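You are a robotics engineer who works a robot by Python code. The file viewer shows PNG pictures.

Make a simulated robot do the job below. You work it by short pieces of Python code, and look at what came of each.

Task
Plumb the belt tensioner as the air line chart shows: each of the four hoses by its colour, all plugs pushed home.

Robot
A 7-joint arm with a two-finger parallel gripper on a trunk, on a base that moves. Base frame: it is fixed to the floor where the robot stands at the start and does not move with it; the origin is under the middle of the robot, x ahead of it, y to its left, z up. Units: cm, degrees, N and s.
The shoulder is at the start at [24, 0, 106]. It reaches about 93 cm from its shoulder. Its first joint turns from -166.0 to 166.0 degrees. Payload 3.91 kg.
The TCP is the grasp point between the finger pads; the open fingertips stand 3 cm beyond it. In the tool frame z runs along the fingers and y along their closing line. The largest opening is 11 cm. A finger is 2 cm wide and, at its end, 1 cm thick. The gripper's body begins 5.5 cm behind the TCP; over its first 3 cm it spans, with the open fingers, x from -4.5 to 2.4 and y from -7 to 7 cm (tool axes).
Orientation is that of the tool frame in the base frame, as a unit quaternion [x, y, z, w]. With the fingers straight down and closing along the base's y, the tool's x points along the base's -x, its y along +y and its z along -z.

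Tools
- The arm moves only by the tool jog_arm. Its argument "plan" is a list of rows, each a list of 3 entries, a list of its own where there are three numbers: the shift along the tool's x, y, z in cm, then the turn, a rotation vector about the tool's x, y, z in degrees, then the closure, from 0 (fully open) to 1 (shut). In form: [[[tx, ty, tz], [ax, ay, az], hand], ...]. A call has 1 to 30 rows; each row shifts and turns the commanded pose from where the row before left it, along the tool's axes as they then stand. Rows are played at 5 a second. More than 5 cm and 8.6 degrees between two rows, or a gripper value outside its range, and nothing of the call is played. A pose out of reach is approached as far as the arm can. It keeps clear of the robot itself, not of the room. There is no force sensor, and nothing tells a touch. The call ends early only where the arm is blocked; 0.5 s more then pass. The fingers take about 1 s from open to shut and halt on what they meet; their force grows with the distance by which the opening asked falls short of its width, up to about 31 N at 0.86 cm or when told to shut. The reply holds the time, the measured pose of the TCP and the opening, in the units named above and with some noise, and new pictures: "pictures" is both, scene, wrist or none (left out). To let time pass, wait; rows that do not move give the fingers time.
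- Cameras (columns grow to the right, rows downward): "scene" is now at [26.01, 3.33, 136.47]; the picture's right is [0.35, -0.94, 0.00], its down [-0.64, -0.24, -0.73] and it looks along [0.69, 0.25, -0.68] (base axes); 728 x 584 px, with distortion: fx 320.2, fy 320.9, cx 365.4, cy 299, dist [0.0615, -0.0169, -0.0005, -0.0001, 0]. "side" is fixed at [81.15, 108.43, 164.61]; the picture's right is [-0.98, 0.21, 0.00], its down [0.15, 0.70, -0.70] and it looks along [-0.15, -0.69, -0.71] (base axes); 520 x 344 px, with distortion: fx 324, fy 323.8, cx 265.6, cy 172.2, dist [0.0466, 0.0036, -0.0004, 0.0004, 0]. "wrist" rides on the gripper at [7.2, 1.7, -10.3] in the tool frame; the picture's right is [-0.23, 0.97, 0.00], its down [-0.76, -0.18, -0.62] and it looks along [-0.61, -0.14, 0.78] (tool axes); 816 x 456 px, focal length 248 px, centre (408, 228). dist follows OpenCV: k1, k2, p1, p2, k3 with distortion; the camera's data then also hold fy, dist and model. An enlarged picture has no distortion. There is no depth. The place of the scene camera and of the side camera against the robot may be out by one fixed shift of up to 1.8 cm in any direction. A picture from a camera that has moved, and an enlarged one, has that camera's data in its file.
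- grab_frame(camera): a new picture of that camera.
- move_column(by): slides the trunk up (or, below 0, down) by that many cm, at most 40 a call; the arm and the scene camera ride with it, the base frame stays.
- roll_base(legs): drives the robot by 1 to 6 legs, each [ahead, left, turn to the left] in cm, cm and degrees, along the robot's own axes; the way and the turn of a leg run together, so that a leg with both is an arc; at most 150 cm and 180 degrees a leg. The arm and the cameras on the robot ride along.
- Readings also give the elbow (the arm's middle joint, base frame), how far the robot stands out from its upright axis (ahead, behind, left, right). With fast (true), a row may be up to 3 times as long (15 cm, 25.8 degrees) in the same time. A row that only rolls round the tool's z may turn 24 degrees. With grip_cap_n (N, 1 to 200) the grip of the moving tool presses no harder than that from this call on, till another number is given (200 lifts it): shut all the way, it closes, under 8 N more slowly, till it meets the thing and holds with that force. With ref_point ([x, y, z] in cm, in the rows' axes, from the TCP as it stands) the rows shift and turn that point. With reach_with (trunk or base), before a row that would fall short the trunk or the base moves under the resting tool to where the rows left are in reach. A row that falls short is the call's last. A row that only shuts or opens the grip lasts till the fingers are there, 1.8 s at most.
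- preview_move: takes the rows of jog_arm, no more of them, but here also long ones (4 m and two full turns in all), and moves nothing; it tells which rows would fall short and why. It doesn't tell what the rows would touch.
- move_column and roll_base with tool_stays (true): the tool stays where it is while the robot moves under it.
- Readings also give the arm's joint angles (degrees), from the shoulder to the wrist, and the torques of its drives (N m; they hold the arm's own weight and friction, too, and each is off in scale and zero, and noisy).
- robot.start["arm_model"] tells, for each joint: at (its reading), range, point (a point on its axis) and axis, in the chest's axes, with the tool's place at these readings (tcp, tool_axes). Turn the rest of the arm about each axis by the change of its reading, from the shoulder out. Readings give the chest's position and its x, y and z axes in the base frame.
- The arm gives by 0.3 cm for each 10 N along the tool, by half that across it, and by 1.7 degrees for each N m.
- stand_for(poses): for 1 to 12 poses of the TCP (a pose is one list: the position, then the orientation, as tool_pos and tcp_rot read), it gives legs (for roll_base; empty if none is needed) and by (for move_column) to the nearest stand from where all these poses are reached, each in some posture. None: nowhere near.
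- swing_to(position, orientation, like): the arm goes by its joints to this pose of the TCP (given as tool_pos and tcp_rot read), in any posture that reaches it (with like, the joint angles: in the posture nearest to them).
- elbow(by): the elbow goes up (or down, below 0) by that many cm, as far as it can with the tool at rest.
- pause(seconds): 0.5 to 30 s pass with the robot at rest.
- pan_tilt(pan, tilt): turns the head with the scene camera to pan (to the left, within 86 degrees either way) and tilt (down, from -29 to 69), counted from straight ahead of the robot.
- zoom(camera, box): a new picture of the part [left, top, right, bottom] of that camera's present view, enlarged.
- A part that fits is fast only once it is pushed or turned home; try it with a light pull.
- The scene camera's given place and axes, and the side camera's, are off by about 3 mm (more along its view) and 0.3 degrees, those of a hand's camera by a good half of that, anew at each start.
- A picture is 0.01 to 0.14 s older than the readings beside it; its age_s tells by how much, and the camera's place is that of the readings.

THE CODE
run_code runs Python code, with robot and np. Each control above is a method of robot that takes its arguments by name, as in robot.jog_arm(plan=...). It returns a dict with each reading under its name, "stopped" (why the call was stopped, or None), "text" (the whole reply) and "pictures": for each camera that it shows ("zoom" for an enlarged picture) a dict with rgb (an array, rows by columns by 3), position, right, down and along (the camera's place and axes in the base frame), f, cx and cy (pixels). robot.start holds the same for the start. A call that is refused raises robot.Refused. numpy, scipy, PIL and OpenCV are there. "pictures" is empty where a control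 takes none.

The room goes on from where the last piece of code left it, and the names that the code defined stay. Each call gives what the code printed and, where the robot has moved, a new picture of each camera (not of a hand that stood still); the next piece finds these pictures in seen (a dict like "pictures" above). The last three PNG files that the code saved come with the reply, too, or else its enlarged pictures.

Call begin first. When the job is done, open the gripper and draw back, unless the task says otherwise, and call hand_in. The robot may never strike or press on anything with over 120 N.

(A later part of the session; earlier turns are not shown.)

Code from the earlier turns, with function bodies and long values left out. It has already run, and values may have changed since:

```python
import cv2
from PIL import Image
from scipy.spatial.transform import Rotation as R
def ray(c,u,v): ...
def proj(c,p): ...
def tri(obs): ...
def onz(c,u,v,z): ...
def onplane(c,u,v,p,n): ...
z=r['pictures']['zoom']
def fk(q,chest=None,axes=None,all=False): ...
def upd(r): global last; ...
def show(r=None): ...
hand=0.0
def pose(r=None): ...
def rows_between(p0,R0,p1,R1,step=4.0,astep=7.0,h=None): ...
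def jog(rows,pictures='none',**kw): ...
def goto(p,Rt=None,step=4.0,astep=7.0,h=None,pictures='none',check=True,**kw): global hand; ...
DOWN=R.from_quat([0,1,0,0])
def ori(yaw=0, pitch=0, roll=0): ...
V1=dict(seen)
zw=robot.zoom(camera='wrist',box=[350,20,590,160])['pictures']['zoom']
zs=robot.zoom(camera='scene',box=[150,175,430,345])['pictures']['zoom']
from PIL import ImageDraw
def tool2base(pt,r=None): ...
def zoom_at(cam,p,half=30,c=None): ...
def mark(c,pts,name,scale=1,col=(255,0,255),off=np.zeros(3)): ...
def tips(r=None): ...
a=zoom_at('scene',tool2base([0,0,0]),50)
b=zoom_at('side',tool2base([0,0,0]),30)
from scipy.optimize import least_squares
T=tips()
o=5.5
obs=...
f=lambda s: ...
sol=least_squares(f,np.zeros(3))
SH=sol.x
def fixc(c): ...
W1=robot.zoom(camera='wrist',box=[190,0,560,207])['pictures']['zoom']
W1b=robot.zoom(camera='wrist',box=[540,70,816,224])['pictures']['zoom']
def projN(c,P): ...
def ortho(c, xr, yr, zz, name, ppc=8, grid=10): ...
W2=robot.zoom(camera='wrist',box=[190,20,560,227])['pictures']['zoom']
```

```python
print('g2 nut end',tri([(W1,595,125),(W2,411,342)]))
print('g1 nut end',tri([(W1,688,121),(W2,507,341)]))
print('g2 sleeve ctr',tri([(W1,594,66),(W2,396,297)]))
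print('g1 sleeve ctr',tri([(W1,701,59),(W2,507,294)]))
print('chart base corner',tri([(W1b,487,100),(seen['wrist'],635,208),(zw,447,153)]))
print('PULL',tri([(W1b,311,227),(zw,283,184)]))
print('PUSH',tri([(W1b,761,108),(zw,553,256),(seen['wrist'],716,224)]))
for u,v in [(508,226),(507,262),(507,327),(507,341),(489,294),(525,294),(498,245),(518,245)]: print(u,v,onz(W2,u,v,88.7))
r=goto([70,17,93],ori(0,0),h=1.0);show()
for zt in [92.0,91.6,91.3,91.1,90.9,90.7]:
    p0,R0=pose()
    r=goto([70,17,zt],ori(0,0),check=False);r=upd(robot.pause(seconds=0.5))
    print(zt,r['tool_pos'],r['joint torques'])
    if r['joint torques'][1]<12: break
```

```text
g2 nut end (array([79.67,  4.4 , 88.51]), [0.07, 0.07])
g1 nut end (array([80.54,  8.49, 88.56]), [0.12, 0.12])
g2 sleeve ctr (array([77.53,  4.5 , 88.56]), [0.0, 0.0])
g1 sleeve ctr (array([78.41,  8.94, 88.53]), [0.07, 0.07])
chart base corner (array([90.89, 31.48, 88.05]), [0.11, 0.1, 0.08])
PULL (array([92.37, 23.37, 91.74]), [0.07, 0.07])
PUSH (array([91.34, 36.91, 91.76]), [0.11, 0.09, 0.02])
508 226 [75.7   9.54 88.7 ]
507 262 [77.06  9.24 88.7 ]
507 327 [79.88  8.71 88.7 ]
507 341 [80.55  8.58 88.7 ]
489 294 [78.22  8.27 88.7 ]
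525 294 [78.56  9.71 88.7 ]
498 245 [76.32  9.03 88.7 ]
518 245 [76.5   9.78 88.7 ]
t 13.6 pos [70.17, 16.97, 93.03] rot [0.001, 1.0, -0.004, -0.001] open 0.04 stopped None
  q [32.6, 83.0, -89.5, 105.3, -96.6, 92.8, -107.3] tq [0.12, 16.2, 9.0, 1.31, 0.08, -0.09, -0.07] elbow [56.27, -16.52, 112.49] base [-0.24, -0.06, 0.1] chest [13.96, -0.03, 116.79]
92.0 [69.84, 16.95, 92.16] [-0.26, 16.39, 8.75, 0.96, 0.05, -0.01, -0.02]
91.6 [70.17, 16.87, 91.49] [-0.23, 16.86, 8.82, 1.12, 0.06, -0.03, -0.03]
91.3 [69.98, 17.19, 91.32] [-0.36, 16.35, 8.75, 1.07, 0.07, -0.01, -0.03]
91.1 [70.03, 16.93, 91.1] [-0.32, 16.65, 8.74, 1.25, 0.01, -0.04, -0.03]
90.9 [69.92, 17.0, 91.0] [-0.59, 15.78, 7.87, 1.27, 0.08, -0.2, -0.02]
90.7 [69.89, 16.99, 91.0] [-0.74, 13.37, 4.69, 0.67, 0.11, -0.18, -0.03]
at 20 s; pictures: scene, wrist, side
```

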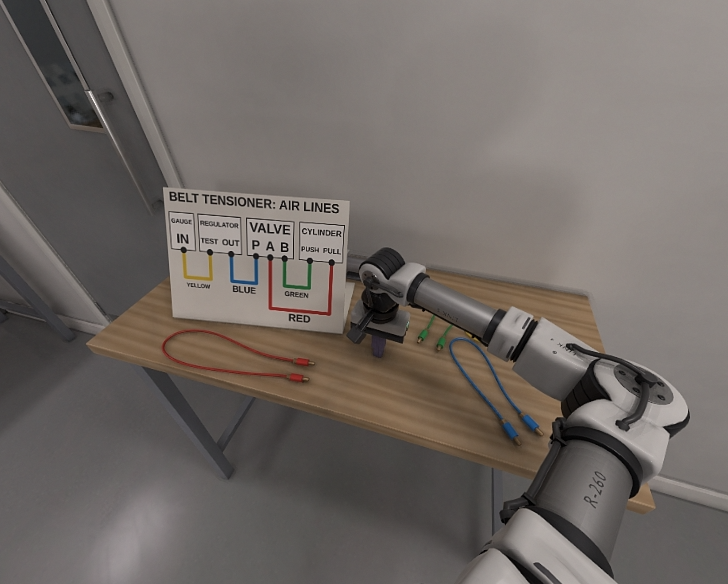

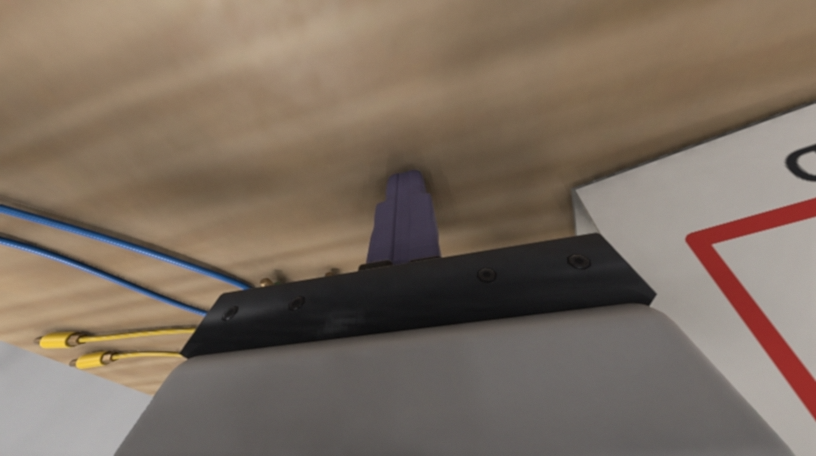

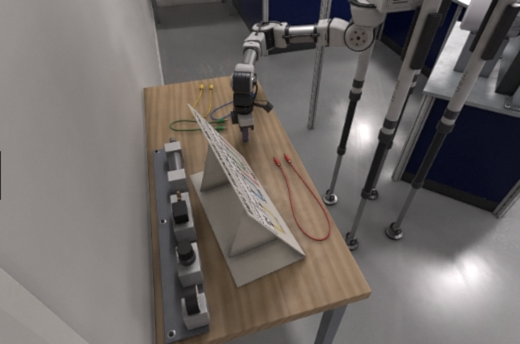

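```python
r=goto([70,17,97],ori(0,0),check=False)
g=robot.grab_frame(camera='wrist');print({k:v for k,v in g.items() if k!='pictures'})
ps=[];qs=[]
for i in range(8):
    r=upd(robot.pause(seconds=0.5));ps.append(r['tool_pos']);qs.append(r['tcp_rot']);
    g=robot.grab_frame(camera='wrist')['pictures']['wrist']
    print(r['tool_pos'],r['tcp_rot'],r['joint angles'],g['position'],np.round(g['along']*100,2),r['robot x, y, heading'])
print(np.mean(ps,0),np.std(ps,0))
```

```text
{'stopped': None, 'text': 'taken', 'taken': ''}
[70.08, 16.95, 96.69] [-0.003, 1.0, 0.001, -0.002] [32.4, 86.2, -85.7, 105.4, -92.4, 95.2, -107.5] [ 62.89  18.57 107.02] [ 60.61 -13.72 -78.35] [-0.24, -0.06, 0.1]
[70.08, 16.95, 96.69] [-0.003, 1.0, 0.001, -0.002] [32.4, 86.2, -85.7, 105.4, -92.4, 95.2, -107.5] [ 62.89  18.57 107.02] [ 60.61 -13.72 -78.35] [-0.24, -0.06, 0.1]
[70.08, 16.95, 96.69] [-0.003, 1.0, 0.001, -0.002] [32.4, 86.2, -85.7, 105.4, -92.4, 95.2, -107.5] [ 62.89  18.57 107.02] [ 60.62 -13.72 -78.34] [-0.24, -0.06, 0.1]
[70.08, 16.95, 96.69] [-0.003, 1.0, 0.001, -0.002] [32.4, 86.2, -85.7, 105.4, -92.4, 95.2, -107.5] [ 62.89  18.57 107.02] [ 60.62 -13.72 -78.34] [-0.24, -0.06, 0.1]
[70.08, 16.95, 96.69] [-0.003, 1.0, 0.001, -0.002] [32.4, 86.2, -85.7, 105.4, -92.4, 95.2, -107.5] [ 62.89  18.57 107.02] [ 60.62 -13.72 -78.34] [-0.24, -0.06, 0.1]
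[70.08, 16.95, 96.69] [-0.003, 1.0, 0.001, -0.002] [32.4, 86.2, -85.7, 105.4, -92.4, 95.2, -107.5] [ 62.89  18.57 107.01] [ 60.62 -13.72 -78.34] [-0.24, -0.06, 0.1]
[70.08, 16.95, 96.69] [-0.003, 1.0, 0.001, -0.002] [32.4, 86.2, -85.7, 105.4, -92.4, 95.2, -107.5] [ 62.89  18.57 107.01] [ 60.62 -13.72 -78.34] [-0.24, -0.06, 0.1]
[70.08, 16.95, 96.69] [-0.003, 1.0, 0.001, -0.002] [32.4, 86.2, -85.7, 105.4, -92.4, 95.2, -107.5] [ 62.89  18.57 107.01] [ 60.62 -13.71 -78.34] [-0.24, -0.06, 0.1]
[70.08 16.95 96.69] [0. 0. 0.]
at 25 s; pictures: scene, wrist, side
```

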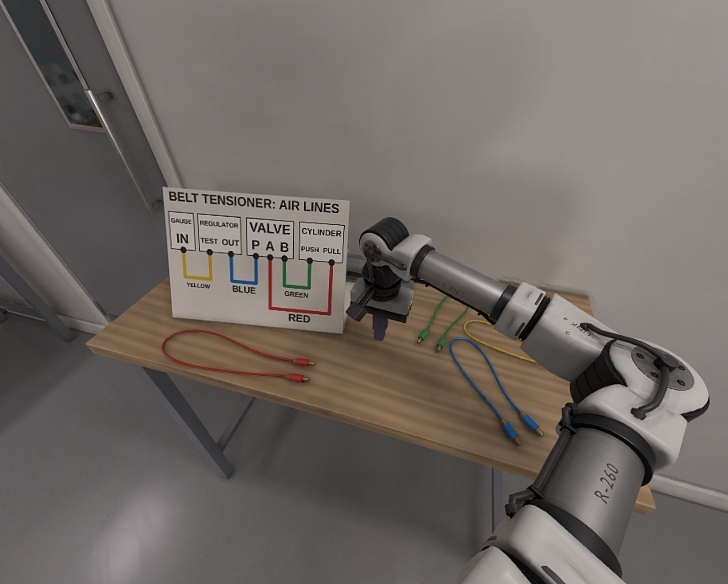

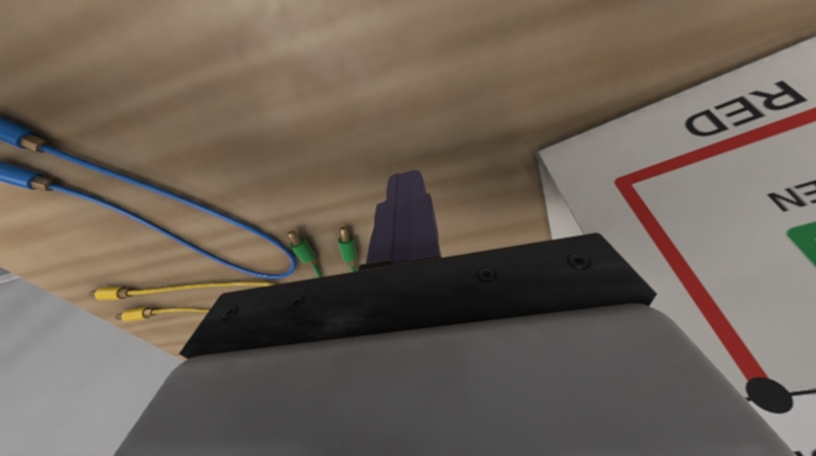

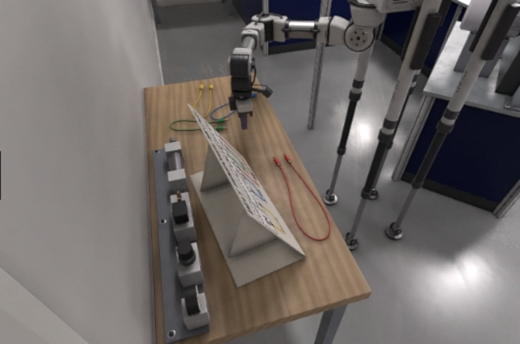

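```python
cmd=dict(p=None,R=None,n=0)
def sync():
    p,Rm=pose();cmd.update(p=p,R=Rm,n=1)
def filt(nmax=5):
    p,Rm=pose();cmd['n']=min(cmd['n']+1,nmax);k=1/cmd['n']
    e=p-cmd['p']
    if np.linalg.norm(e)>0.6: print('  ! pose off by',e)
    cmd['p']=cmd['p']+k*e
    cmd['R']=R.from_rotvec(k*(Rm*cmd['R'].inv()).as_rotvec())*cmd['R']
def play(rows,free=True,pictures='none',**kw):
    r=jog(rows,pictures,**kw)
    if r['stopped'] or 'short' in r['text']:
        print(r['text']);sync();raise RuntimeError('stopped: %s'%r['stopped'])
    for t,a,h in rows:
        cmd['p']=cmd['p']+cmd['R'].apply(t);cmd['R']=cmd['R']*R.from_rotvec(np.radians(a))
    if free: filt()
    return r
def path(wps,step=4.0,astep=7.0,h=None,free=True,check=True,pictures='none',**kw):
    global hand
    if h is not None: hand=h
    p0,R0=cmd['p'],cmd['R'];rows=[]
    for p,Rt in wps:
        Rt=R0 if Rt is None else Rt;p=p0 if p is None else np.array(p,float)
        rows+=rows_between(p0,R0,p,Rt,step,astep);p0,R0=p,Rt
    if check:
        pr=rows
        if len(rows)>30:
            pr=[];p0,R0=cmd['p'],cmd['R']
            for p,Rt in wps:
                Rt=R0 if Rt is None else Rt;p=p0 if p is None else np.array(p,float)
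                pr+=rows_between(p0,R0,p,Rt,15,30);p0,R0=p,Rt
        t=robot.preview_move(plan=pr[:30])['text']
        if 'every row is in reach' not in t: raise RuntimeError('preview: '+t)
    return play(rows,free,pictures,**kw)
def go(p=None,Rt=None,**kw): return path([(p,Rt)],**kw)
def grip(h,**kw):
    global hand
    hand=h
    return play([[[0,0,0],[0,0,0],float(h)]],free=False,**kw)
def opn(cm): return 1-cm/11
def base(legs,**kw):
    r=upd(robot.roll_base(legs=legs,**kw));sync();print('base',r['robot x, y, heading'],r['stopped']);return r
sync()
s1=fixc(seen['scene'])
print('wall foot',onz(s1,660,495,0),onz(s1,725,512,0),onz(s1,100,335,0))
print('green apex',[onz(W1,u,v,88.05) for u,v in [(565,420),(592,432),(620,420)]])
print('yellow apex',[onz(W1,u,v,88.05) for u,v in [(520,255),(526,280),(518,305),(430,345),(163,330),(130,256)]])
go([70,10,112],ori(0,0))
base([[12,0,0]]);show()
zz=robot.zoom(camera='scene',box=[500,280,728,520])
```

```text
wall foot [108.29 -89.62   0.  ] [ 110.35 -110.73    0.  ] [ 91.63 193.09   0.  ]
green apex [array([95.42,  0.98, 88.05]), array([96.84,  2.6 , 88.05]), array([96.34,  4.49, 88.05])]
yellow apex [array([84.45,  0.06, 88.05]), array([85.81,  0.13, 88.05]), array([87.06, -0.55, 88.05]), array([88.15, -6.  , 88.05]), array([ 83.54, -20.32,  88.05]), array([ 79.6 , -19.45,  88.05])]
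base [11.34, -0.15, -0.2] None
t 27.6 pos [81.78, 10.14, 111.86] rot [0.002, 1.0, -0.003, 0.001] open 0.04 stopped None
  q [41.3, 103.0, -75.6, 104.3, -73.8, 100.6, -113.8] tq [-0.3, 15.7, 8.33, -2.04, 0.09, 0.01, -0.05] elbow [64.28, -20.55, 124.65] base [11.34, -0.15, -0.2] chest [26.06, -0.01, 115.72]
at 28 s; pictures: scene, wrist, side, 073_zoom.png
```

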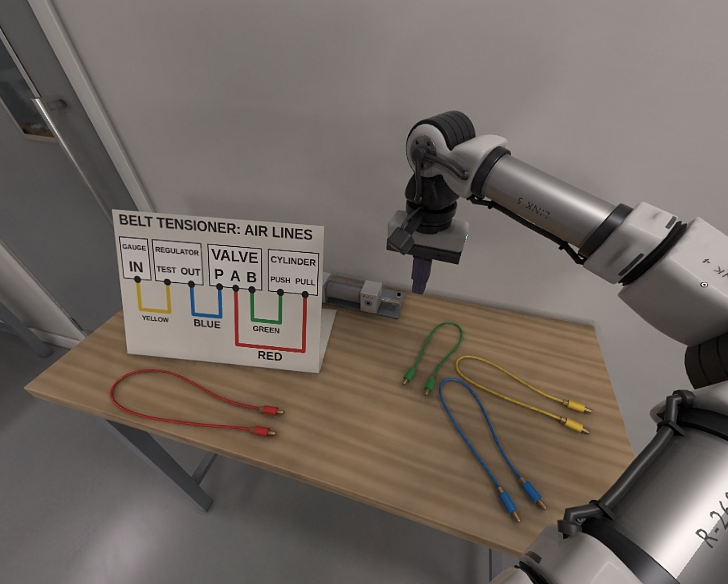

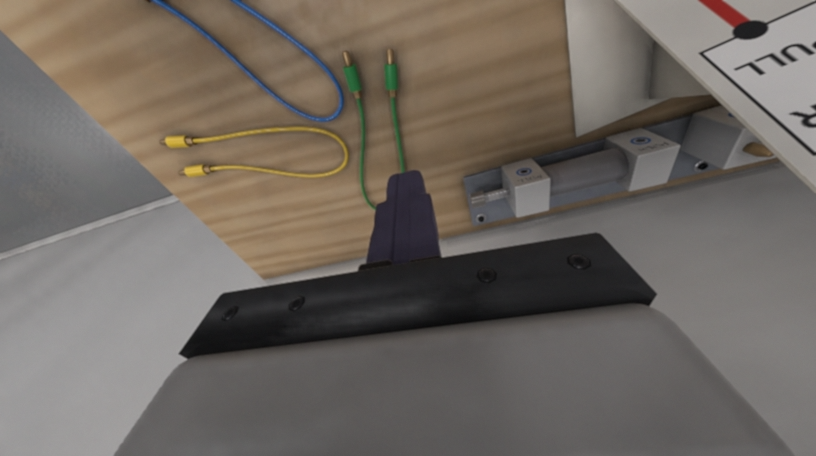

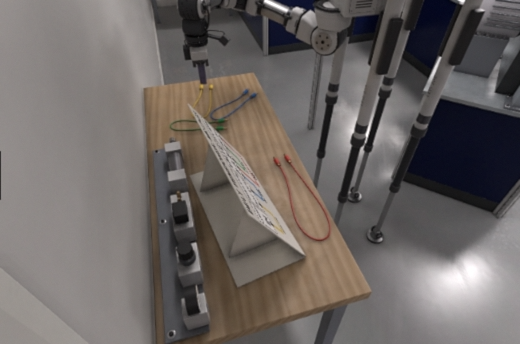

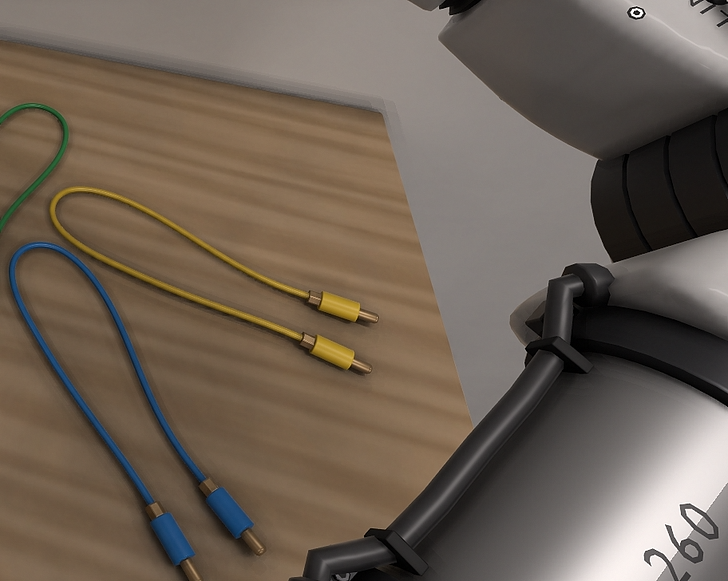

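```python
go([88,4,104],ori(-90,0),h=opn(3.0));show()
go([96.3,3.2,96],ori(-90,0));show()
w=robot.grab_frame(camera='wrist')['pictures']['wrist']
W3=robot.zoom(camera='wrist',box=[290,60,550,220])['pictures']['zoom']
```

```text
t 31.3 pos [87.98, 3.9, 103.92] rot [0.707, 0.707, -0.001, -0.001] open 3.0 stopped None
  q [45.0, 102.9, -88.9, 97.2, -77.0, 89.5, -37.7] tq [-0.02, 17.59, 8.99, -1.42, 0.05, -0.12, -0.01] elbow [63.45, -22.39, 124.16] base [11.39, -0.15, -0.2] chest [26.04, -0.0, 115.74]
t 32.4 pos [96.32, 3.2, 96.02] rot [0.707, 0.707, -0.001, -0.002] open 3.0 stopped None
  q [35.5, 95.6, -96.2, 77.8, -83.0, 85.5, -48.3] tq [0.03, 20.48, 8.23, -0.55, -0.03, -0.11, 0.03] elbow [67.36, -18.11, 118.95] base [12.16, -0.0, 0.2] chest [26.04, -0.01, 115.74]
at 32 s; pictures: scene, wrist, side, 080_zoom.png
```

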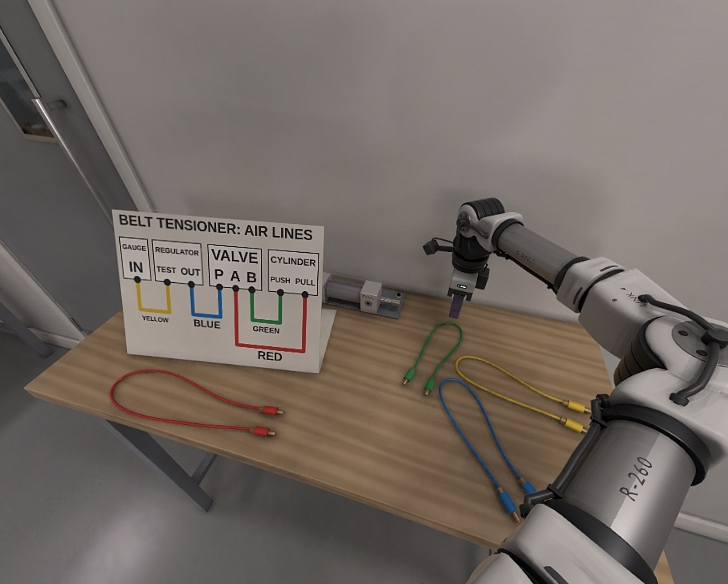

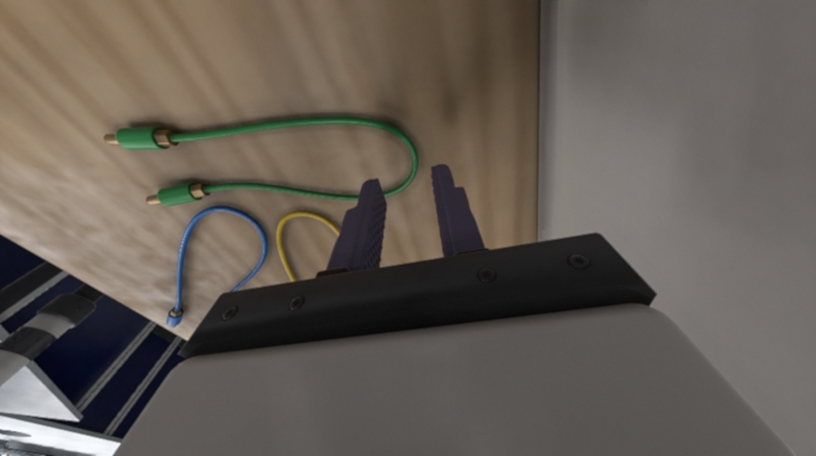

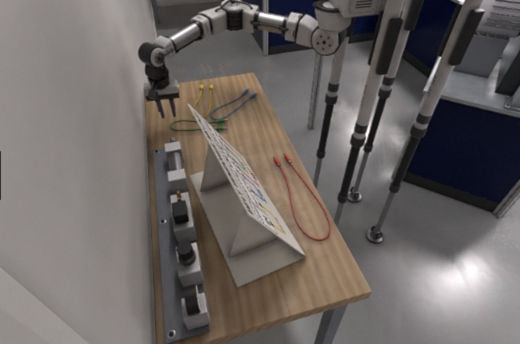

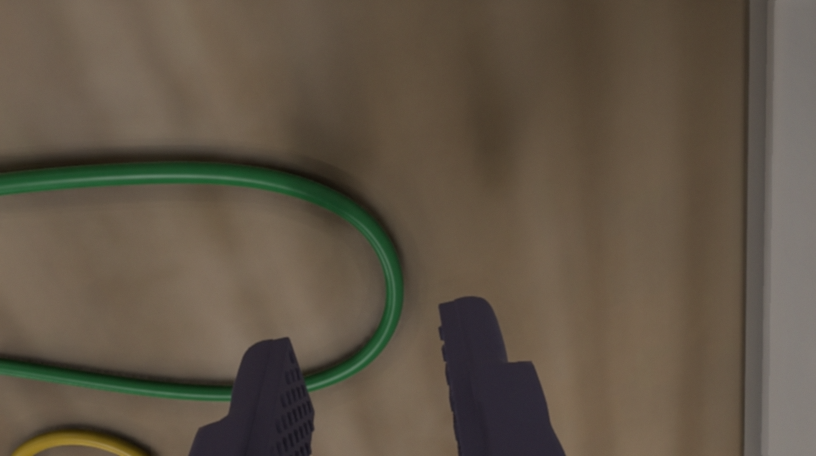

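```python
pts=[onz(W3,u,v,88.05) for u,v in [(360,218),(386,255),(395,290),(385,335),(360,362)]]
print(pts, 'table edge',onz(W3,747,200,87.9),onz(W3,747,400,87.9))
go([96.75,3.1,92.5],ori(-95,0),h=opn(2.4))
go([96.75,3.1,91.08],None,step=1);show()
grip(1.0,grip_cap_n=15);show()
go([96.0,3.3,95],None,step=2);show()
```

```text
[array([96.27,  4.71, 88.05]), array([96.71,  3.61, 88.05]), array([96.73,  2.61, 88.05]), array([96.17,  1.35, 88.05]), array([95.27,  0.67, 88.05])] table edge [105.89   2.87  87.9 ] [106.43  -3.36  87.9 ]
t 34.0 pos [96.67, 3.12, 91.24] rot [0.738, 0.675, 0.002, -0.001] open 2.4 stopped None
  q [34.7, 92.1, -99.1, 76.4, -85.8, 81.5, -43.8] tq [-0.69, 19.99, 8.04, -0.8, -0.06, -0.15, -0.06] elbow [67.17, -17.75, 116.57] base [12.15, -0.0, 0.2] chest [26.04, -0.01, 115.74]
t 35.4 pos [96.68, 3.12, 91.21] rot [0.738, 0.675, 0.002, -0.001] open 0.4 stopped None
  q [34.7, 92.0, -99.1, 76.4, -85.8, 81.5, -43.8] tq [-0.27, 20.45, 8.45, -0.65, 0.04, -0.07, -0.03] elbow [67.17, -17.75, 116.57] base [12.15, -0.0, 0.2] chest [26.04, -0.0, 115.74]
t 36.4 pos [96.12, 3.26, 94.95] rot [0.738, 0.675, 0.002, -0.001] open 0.44 stopped None
  q [35.9, 95.2, -96.9, 78.7, -83.5, 84.1, -42.8] tq [-0.57, 19.58, 8.44, -1.0, -0.02, -0.06, -0.04] elbow [66.87, -18.36, 118.8] base [12.15, -0.0, 0.2] chest [26.05, -0.0, 115.74]
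at 36 s; pictures: scene, wrist, side
```

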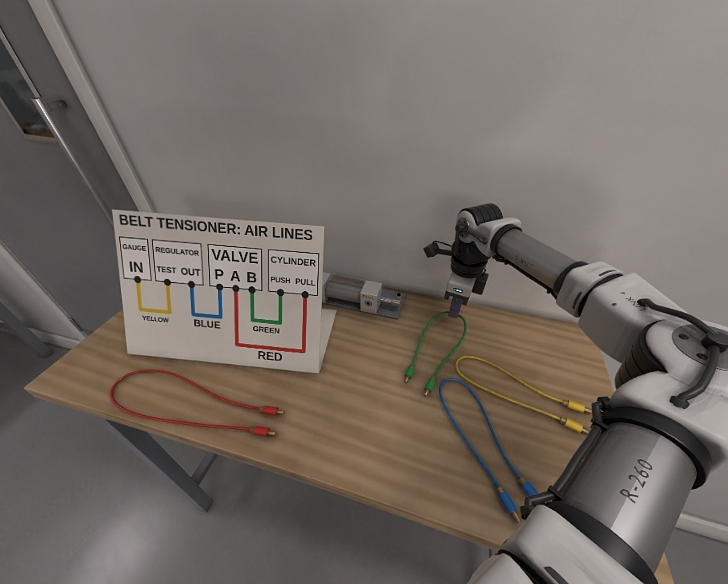

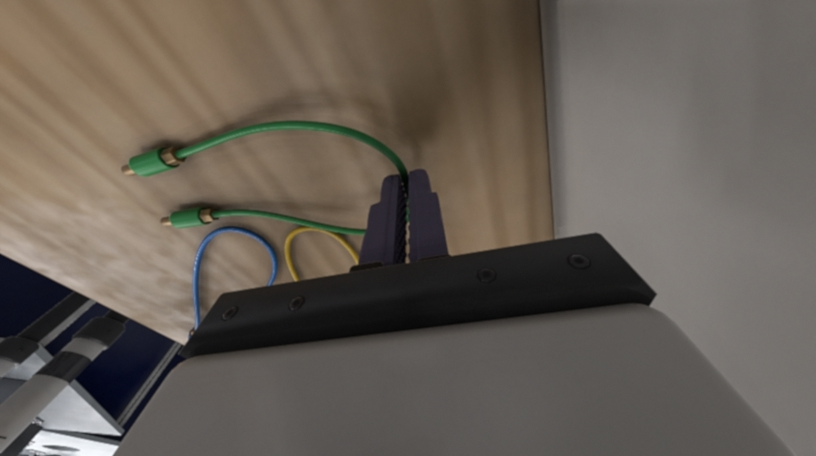

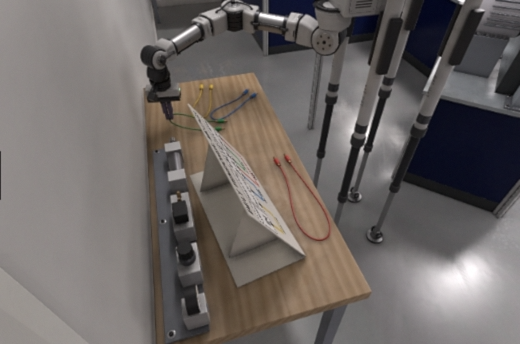

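```python
path([([93,5,103],None),([87,7,110],None),([82,9,114],None)],step=1.5);show()
a=zoom_at('scene',[80,8,101],90)
```

```text
t 40.5 pos [81.92, 8.93, 113.87] rot [0.738, 0.675, 0.001, 0.0] open 0.44 stopped None
  q [44.6, 111.6, -79.0, 103.1, -66.4, 95.0, -23.3] tq [-0.84, 14.74, 8.16, -3.06, 0.13, 0.02, -0.04] elbow [62.13, -21.09, 129.69] base [12.15, -0.0, 0.2] chest [26.05, -0.01, 115.74]
at 41 s; pictures: scene, wrist, side, 093_zoom.png
```

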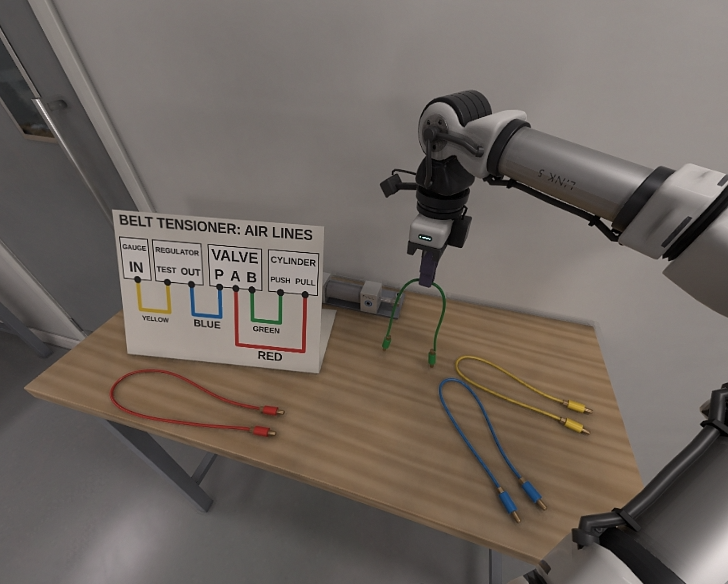

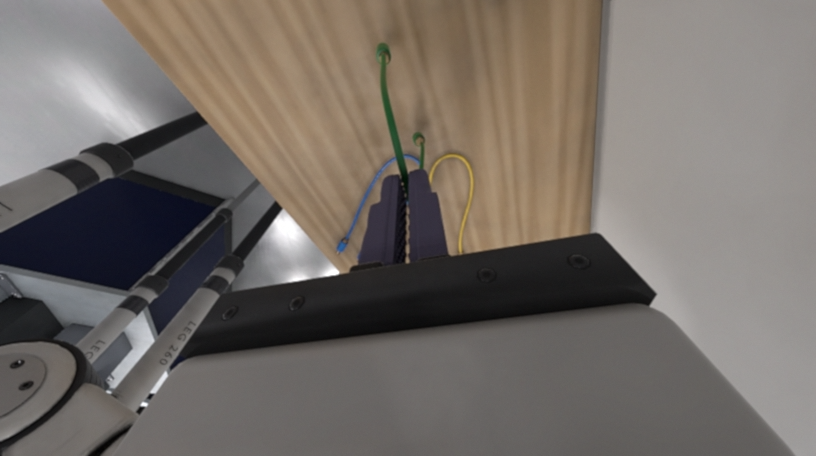

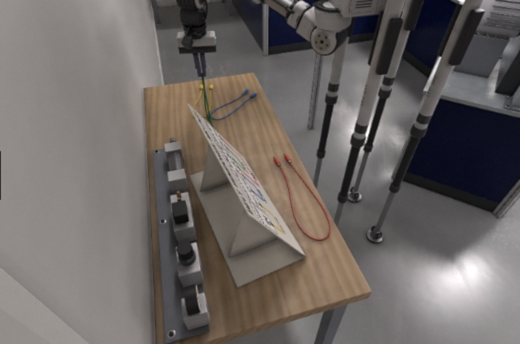

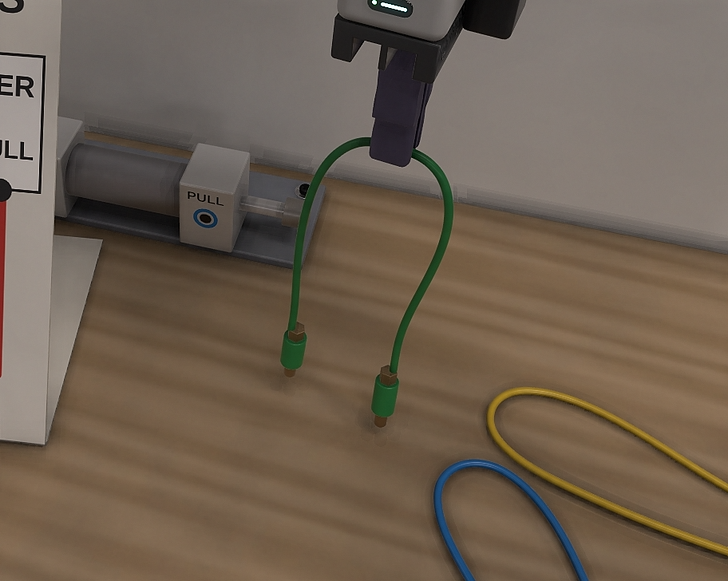

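```python
w=seen['wrist']
print(tri([(fixc(a),293,350),(w,383,52)]),tri([(fixc(a),386,395),(w,419,138)]))
path([([85,16,114],ori(-88,0))],step=1.5)
path([([82,16,112],None),([75,15.7,109],None),([69,15.3,103.5],None),([64.5,15,97],None),([62,15,91.6],None)],step=1.2);show()
```

```text
(array([81.46, 14.31, 92.55]), [1.12, 1.12]) (array([81.86,  6.02, 91.11]), [0.82, 0.82])
t 53.0 pos [62.11, 14.79, 91.42] rot [0.694, 0.72, -0.002, -0.001] open 0.44 stopped None
  q [38.6, 101.6, -102.3, 141.5, -92.0, 73.3, 9.7] tq [0.19, 12.33, 6.7, 0.37, 0.1, -0.1, -0.06] elbow [65.82, -19.57, 122.52] base [12.15, -0.0, 0.2] chest [26.05, -0.0, 115.74]
at 53 s; pictures: scene, wrist, side
```

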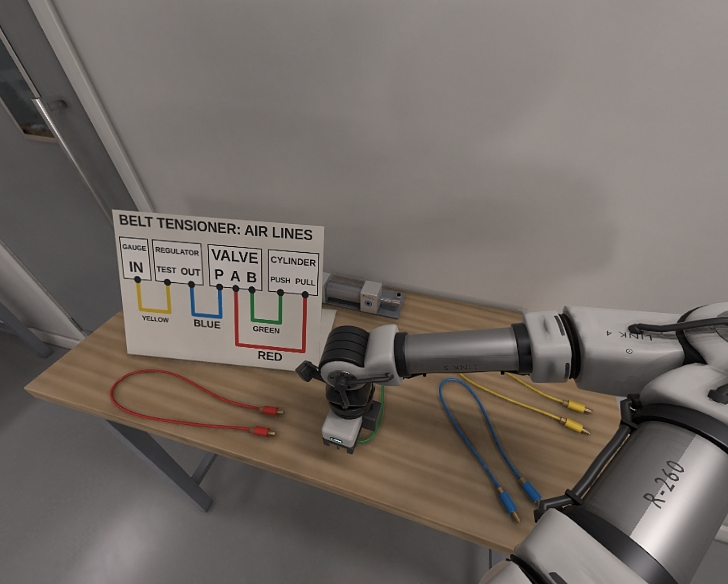

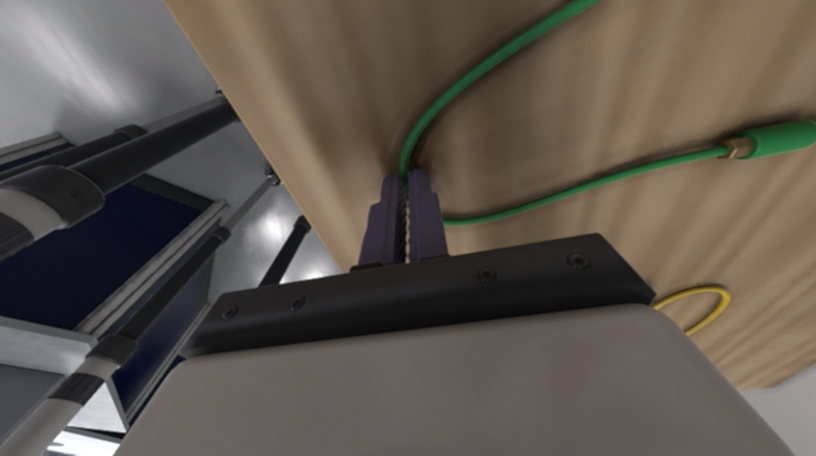

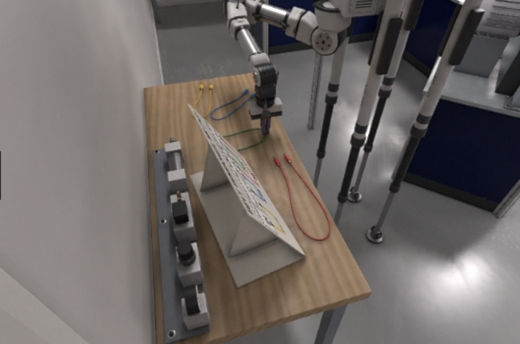

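```python
grip(opn(2.4))
go([62,15,99],None)
go([85.5,0,97],ori(0,0));show()
W4=robot.zoom(camera='wrist',box=[290,60,550,220])['pictures']['zoom']
ortho(fixc(robot.grab_frame(camera='scene')['pictures']['scene']),(45,115),(-40,90),88.2,'a.png')
Image.fromarray(W4['rgb']).save('b.png')
```

```text
t 57.8 pos [85.53, 0.08, 96.98] rot [0.002, 1.0, -0.003, 0.0] open 2.42 stopped None
  q [52.1, 96.5, -92.8, 104.7, -84.6, 85.8, -127.7] tq [-0.44, 17.15, 8.52, -0.66, -0.04, -0.09, 0.01] elbow [60.75, -26.2, 120.0] base [12.15, -0.0, 0.2] chest [25.81, -0.05, 116.01]
at 58 s; pictures: scene, wrist, side, a.png, b.png
```

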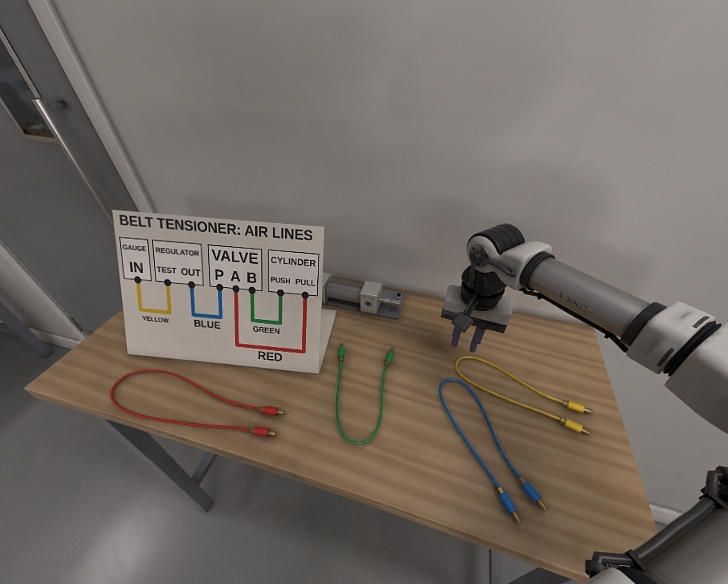

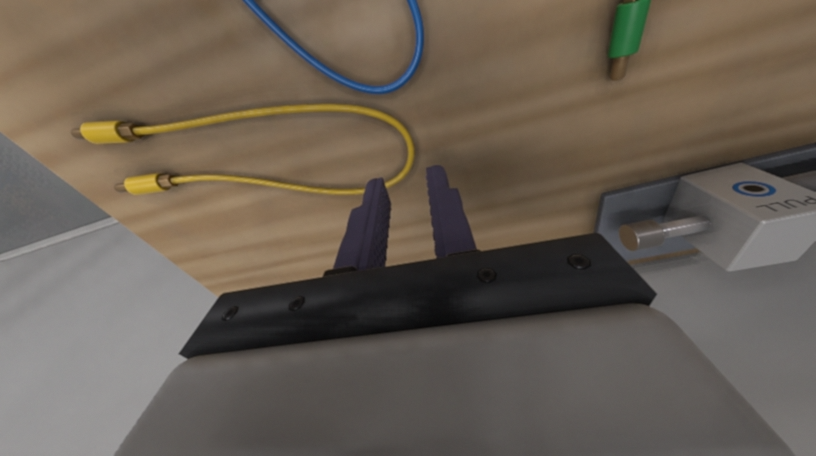

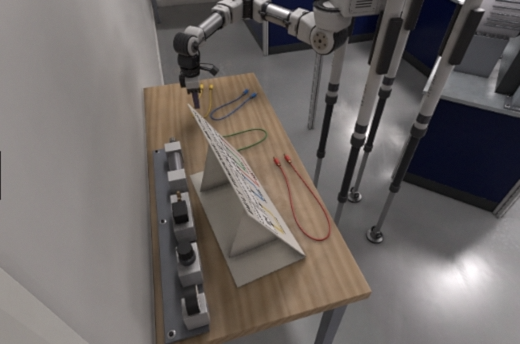

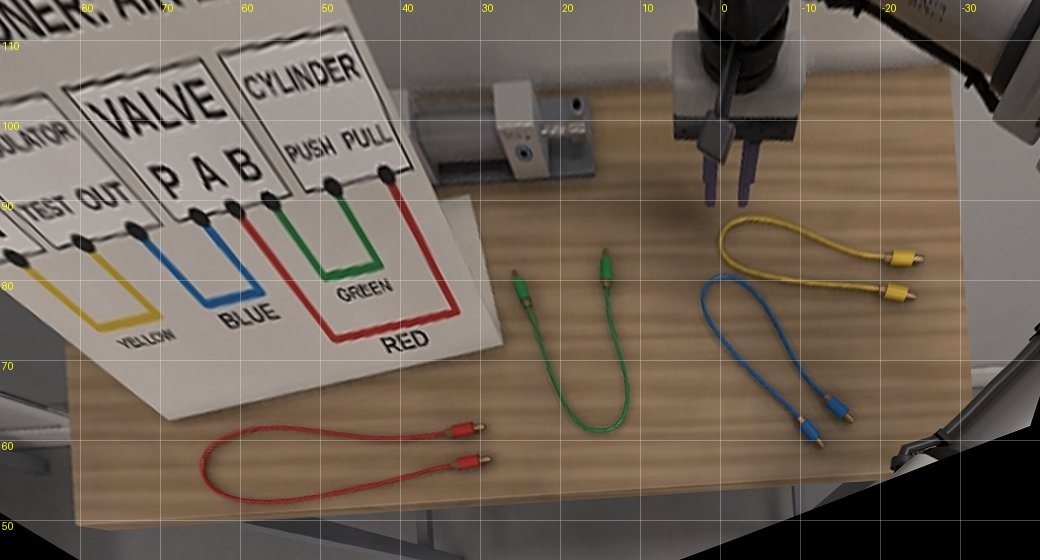

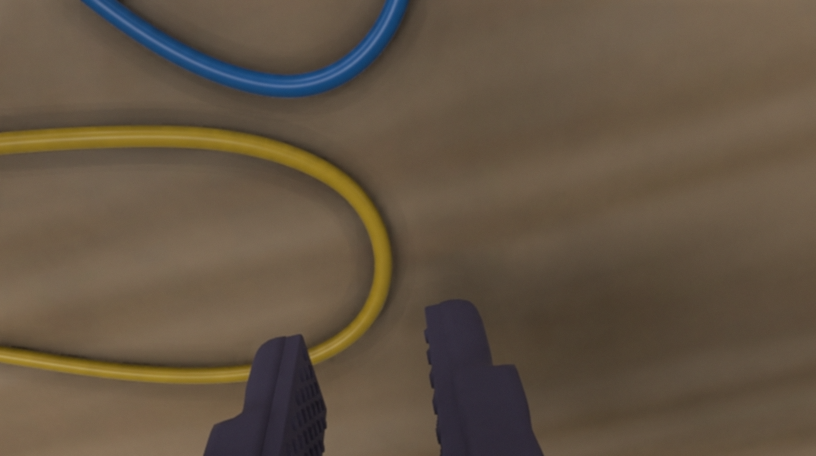

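```python
pts=[onz(W4,u,v,88.05) for u,v in [(345,187),(373,220),(383,260),(374,305),(347,338)]]
print(pts)
ap=pts[2]
go([ap[0],ap[1],92.5],ori(0,0))
go([ap[0],ap[1],91.05],None,step=1);show()
grip(1.0);show()
path([([ap[0]-0.5,ap[1]+0.5,93.5],None),([80.5,6.5,93.5],ori(12,0)),([80.5,6.5,91.6],None)],step=1.2);show()
grip(opn(2.4))
go([80.5,6.5,100],None)
go([75,10,116],ori(0,10));show()
ortho(fixc(robot.grab_frame(camera='scene')['pictures']['scene']),(45,115),(-40,90),88.2,'a.png')
```

```text
[array([83.54, -0.35, 88.05]), array([84.54,  0.17, 88.05]), array([85.68,  0.18, 88.05]), array([86.93, -0.37, 88.05]), array([87.78, -1.4 , 88.05])]
t 59.5 pos [85.58, 0.28, 91.03] rot [0.001, 1.0, -0.003, 0.0] open 2.42 stopped None
  q [51.1, 92.4, -98.3, 104.1, -89.9, 81.6, -127.2] tq [-0.54, 16.42, 8.63, -0.27, -0.03, -0.11, -0.04] elbow [61.36, -25.85, 117.03] base [12.15, -0.0, 0.2] chest [25.81, -0.05, 116.01]
t 61.0 pos [85.58, 0.27, 91.02] rot [0.001, 1.0, -0.003, 0.0] open 0.4 stopped None
  q [51.1, 92.4, -98.4, 104.1, -89.9, 81.6, -127.1] tq [-0.32, 16.87, 8.73, 0.01, 0.05, -0.02, -0.01] elbow [61.36, -25.85, 117.03] base [12.15, -0.0, 0.2] chest [25.81, -0.05, 116.01]
t 63.8 pos [80.44, 6.46, 91.57] rot [-0.103, 0.995, 0.001, 0.001] open 0.44 stopped None
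  q [48.3, 93.1, -97.3, 114.2, -90.2, 82.0, -126.1] tq [-0.03, 15.03, 8.3, -0.28, -0.01, -0.1, -0.08] elbow [62.57, -24.55, 117.05] base [12.15, -0.0, 0.2] chest [25.96, -0.0, 115.56]
t 67.3 pos [75.01, 10.01, 116.0] rot [-0.002, 0.996, 0.0, 0.089] open 2.45 stopped None
  q [51.2, 112.8, -68.2, 119.8, -69.2, 93.2, -106.4] tq [-0.52, 12.07, 7.1, -3.84, -0.14, -0.07, -0.05] elbow [58.97, -23.26, 130.75] base [12.15, -0.0, 0.2] chest [25.98, -0.0, 115.56]
at 67 s; pictures: scene, wrist, side, a.png
```

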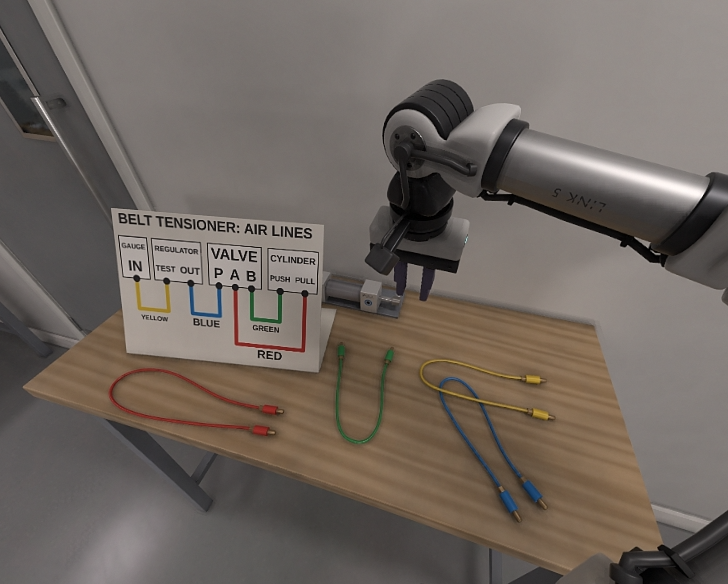

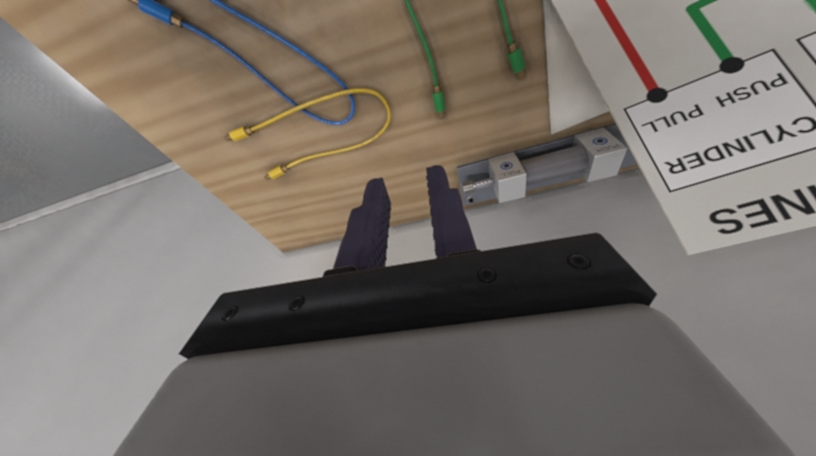

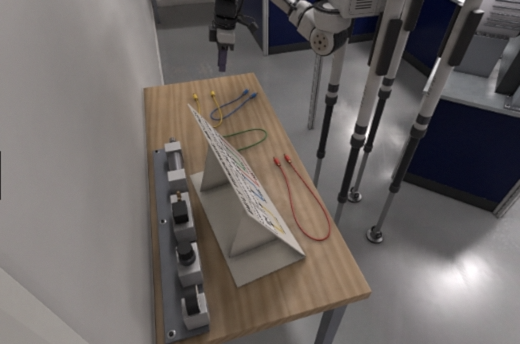

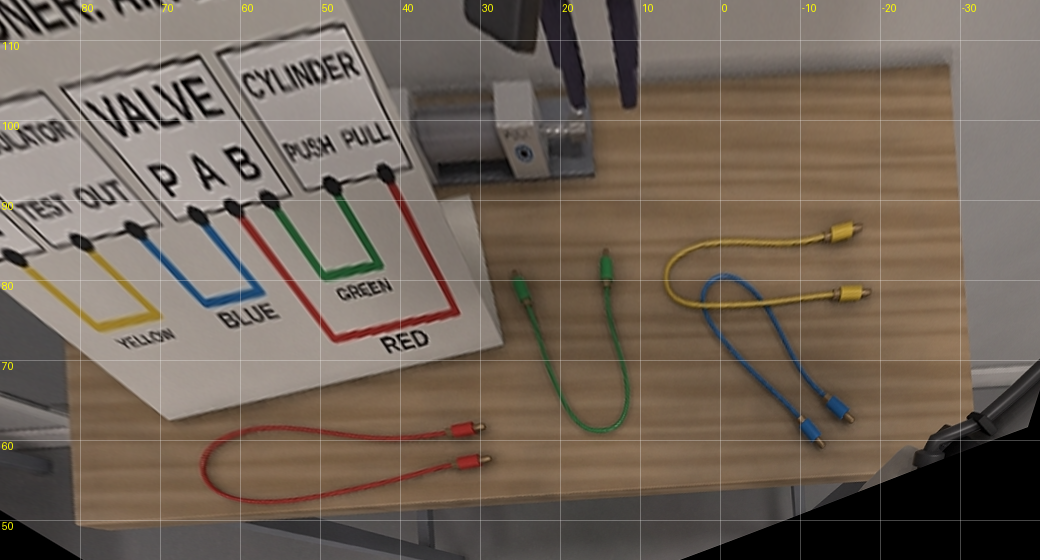

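```python
go([90.5,-15,98],ori(0,0),h=1.0)
go([90.5,-15,91.3],None,step=2)
go([84.8,-15,91.3],None,step=1);show()
go([86,-15,98],None)
go([70,0,122],ori(-40,0));show()
base([[0,25,0]]);show()
robot.pan_tilt(pan=5,tilt=40)
ortho(fixc(robot.grab_frame(camera='scene')['pictures']['scene']),(45,115),(-40,90),88.2,'a.png')
```

```text
t 72.4 pos [84.75, -15.0, 91.31] rot [0.001, 1.0, 0.001, 0.0] open 0.01 stopped None
  q [67.4, 90.2, -95.7, 101.1, -90.9, 84.5, -146.3] tq [-0.53, 17.28, 8.67, -0.24, 0.15, 0.05, -0.07] elbow [53.04, -32.09, 115.32] base [12.15, -0.0, 0.2] chest [25.94, -0.01, 115.57]
t 75.7 pos [70.06, -0.04, 122.09] rot [0.343, 0.939, 0.001, 0.0] open 0.01 stopped None
  q [69.3, 115.6, -59.4, 117.9, -52.5, 101.7, -80.3] tq [-0.41, 11.3, 6.14, -4.38, 0.1, -0.05, -0.08] elbow [50.1, -28.44, 132.93] base [12.15, -0.0, 0.2] chest [25.95, -0.08, 115.98]
base [11.26, 25.01, 0.1] None
t 78.6 pos [70.11, 25.25, 122.08] rot [0.342, 0.94, 0.001, 0.0] open 0.01 stopped None
  q [69.3, 115.5, -59.4, 117.8, -52.5, 101.7, -80.5] tq [-0.32, 11.7, 6.51, -4.32, 0.04, -0.02, -0.01] elbow [50.17, -3.31, 133.11] base [11.26, 25.01, 0.1] chest [25.94, 25.18, 115.96]
at 80 s; pictures: scene, wrist, side, a.png
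```

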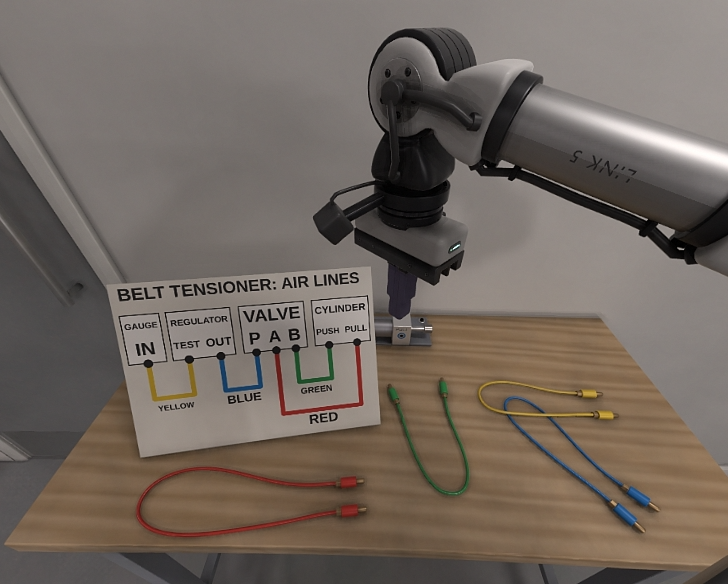

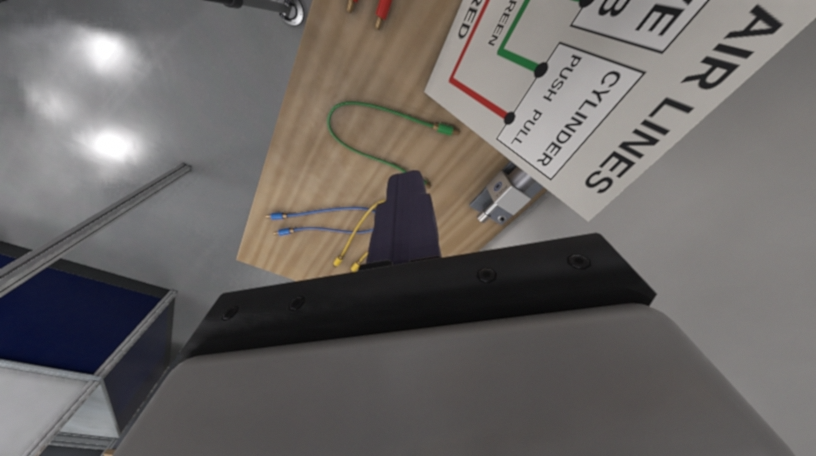

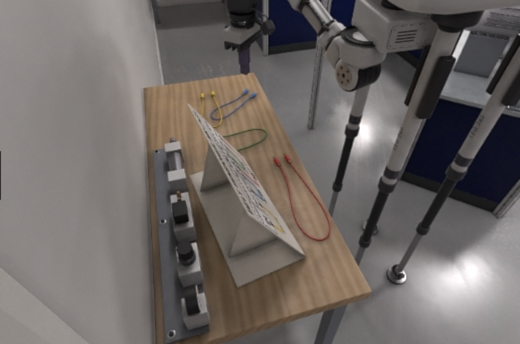

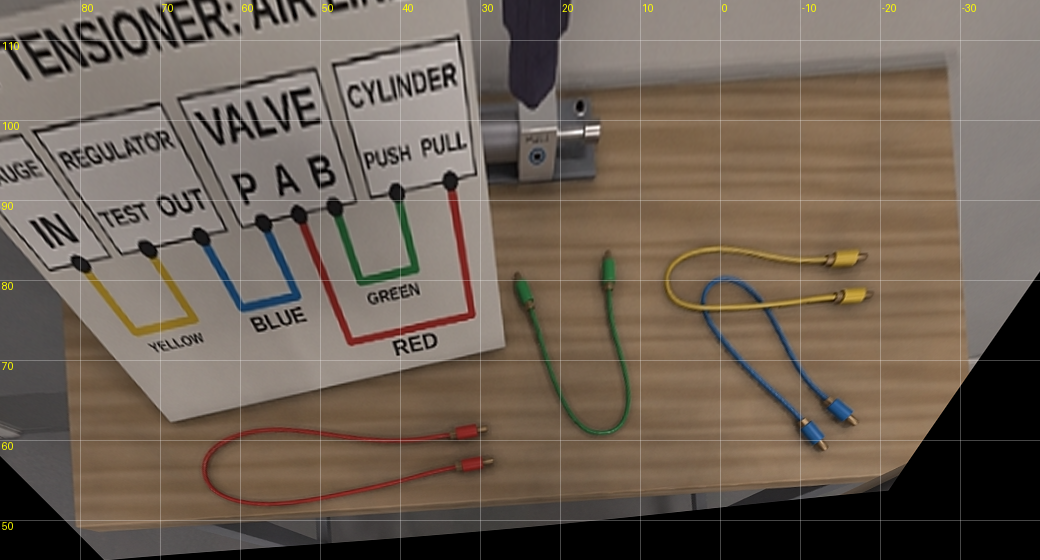

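```python
s2=fixc(seen['scene']);w2=seen['wrist']
SIDE0=robot.zoom(camera='side',box=[140,90,400,344])['pictures']['zoom']
TL=tri([(fixc(zs),34,102),(fixc(z),263,207),(s2,107,284)]);TR=tri([(fixc(zs),516,132),(fixc(z),161,24),(s2,371,266),(w2,589,221),(V1['wrist'],570,223)])
BL=tri([(fixc(zs),56,438),(fixc(z),364,289),(s2,141,457)]);BR=tri([(fixc(zs),498,481),(s2,380,424),(w2,425,92)])
print(TL,TR,BL,BR,sep='\n')
TL,TR,BL,BR=TL[0],TR[0],BL[0],BR[0]
top=(TL+TR)/2;bot=(BL+BR)/2;ds=(bot-top);print(np.linalg.norm(ds));ds/=np.linalg.norm(ds)
ex=(TL-TR+BL-BR);ex[2]=0;ex/=np.linalg.norm(ex)
cyaw=np.degrees(np.arctan2(-ex[0],ex[1]));ctilt=np.degrees(np.arccos(-ds[2]));print(top,bot,cyaw,ctilt)
Rc=R.from_euler('z',cyaw,degrees=True)*R.from_euler('y',ctilt,degrees=True)*R.from_euler('z',-90,degrees=True)*DOWN
print(Rc.as_matrix(),ds)
pre=top-ds*5.5;print(pre)
r=upd(robot.move_column(by=0.6));sync()
path([([78,40,122],ori(-65,0)),(pre,Rc)],h=opn(5));show()
```

```text
(array([ 76.88,  70.76, 115.31]), [0.15, 0.31, 0.28])
(array([ 86.78,  30.25, 114.51]), [0.26, 0.19, 0.17, 0.17, 0.13])
(array([62.32, 68.2 , 88.57]), [0.12, 0.06, 0.18])
(array([72.31, 26.9 , 87.8 ]), [0.26, 0.37, 0.13])
30.55355073746189
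[ 81.83  50.5  114.91] [67.32 47.55 88.18] 13.662031243364524 28.995702875516013
[[-0.24  0.85 -0.47]
 [ 0.97  0.21 -0.11]
 [ 0.   -0.48 -0.87]] [-0.48 -0.1  -0.87]
[ 84.44  51.03 119.72]
t 83.1 pos [84.33, 50.98, 119.74] rot [0.598, 0.762, -0.197, -0.155] open 5.02 stopped None
  q [-2.1, 122.6, -118.5, 51.8, -31.2, 115.3, -54.2] tq [0.03, 20.51, 5.12, -4.89, 0.43, 0.46, -0.04] elbow [66.97, 29.31, 134.52] base [11.26, 25.03, 0.1] chest [25.94, 25.2, 116.69]
at 83 s; pictures: scene, wrist, side, 136_zoom.png
```

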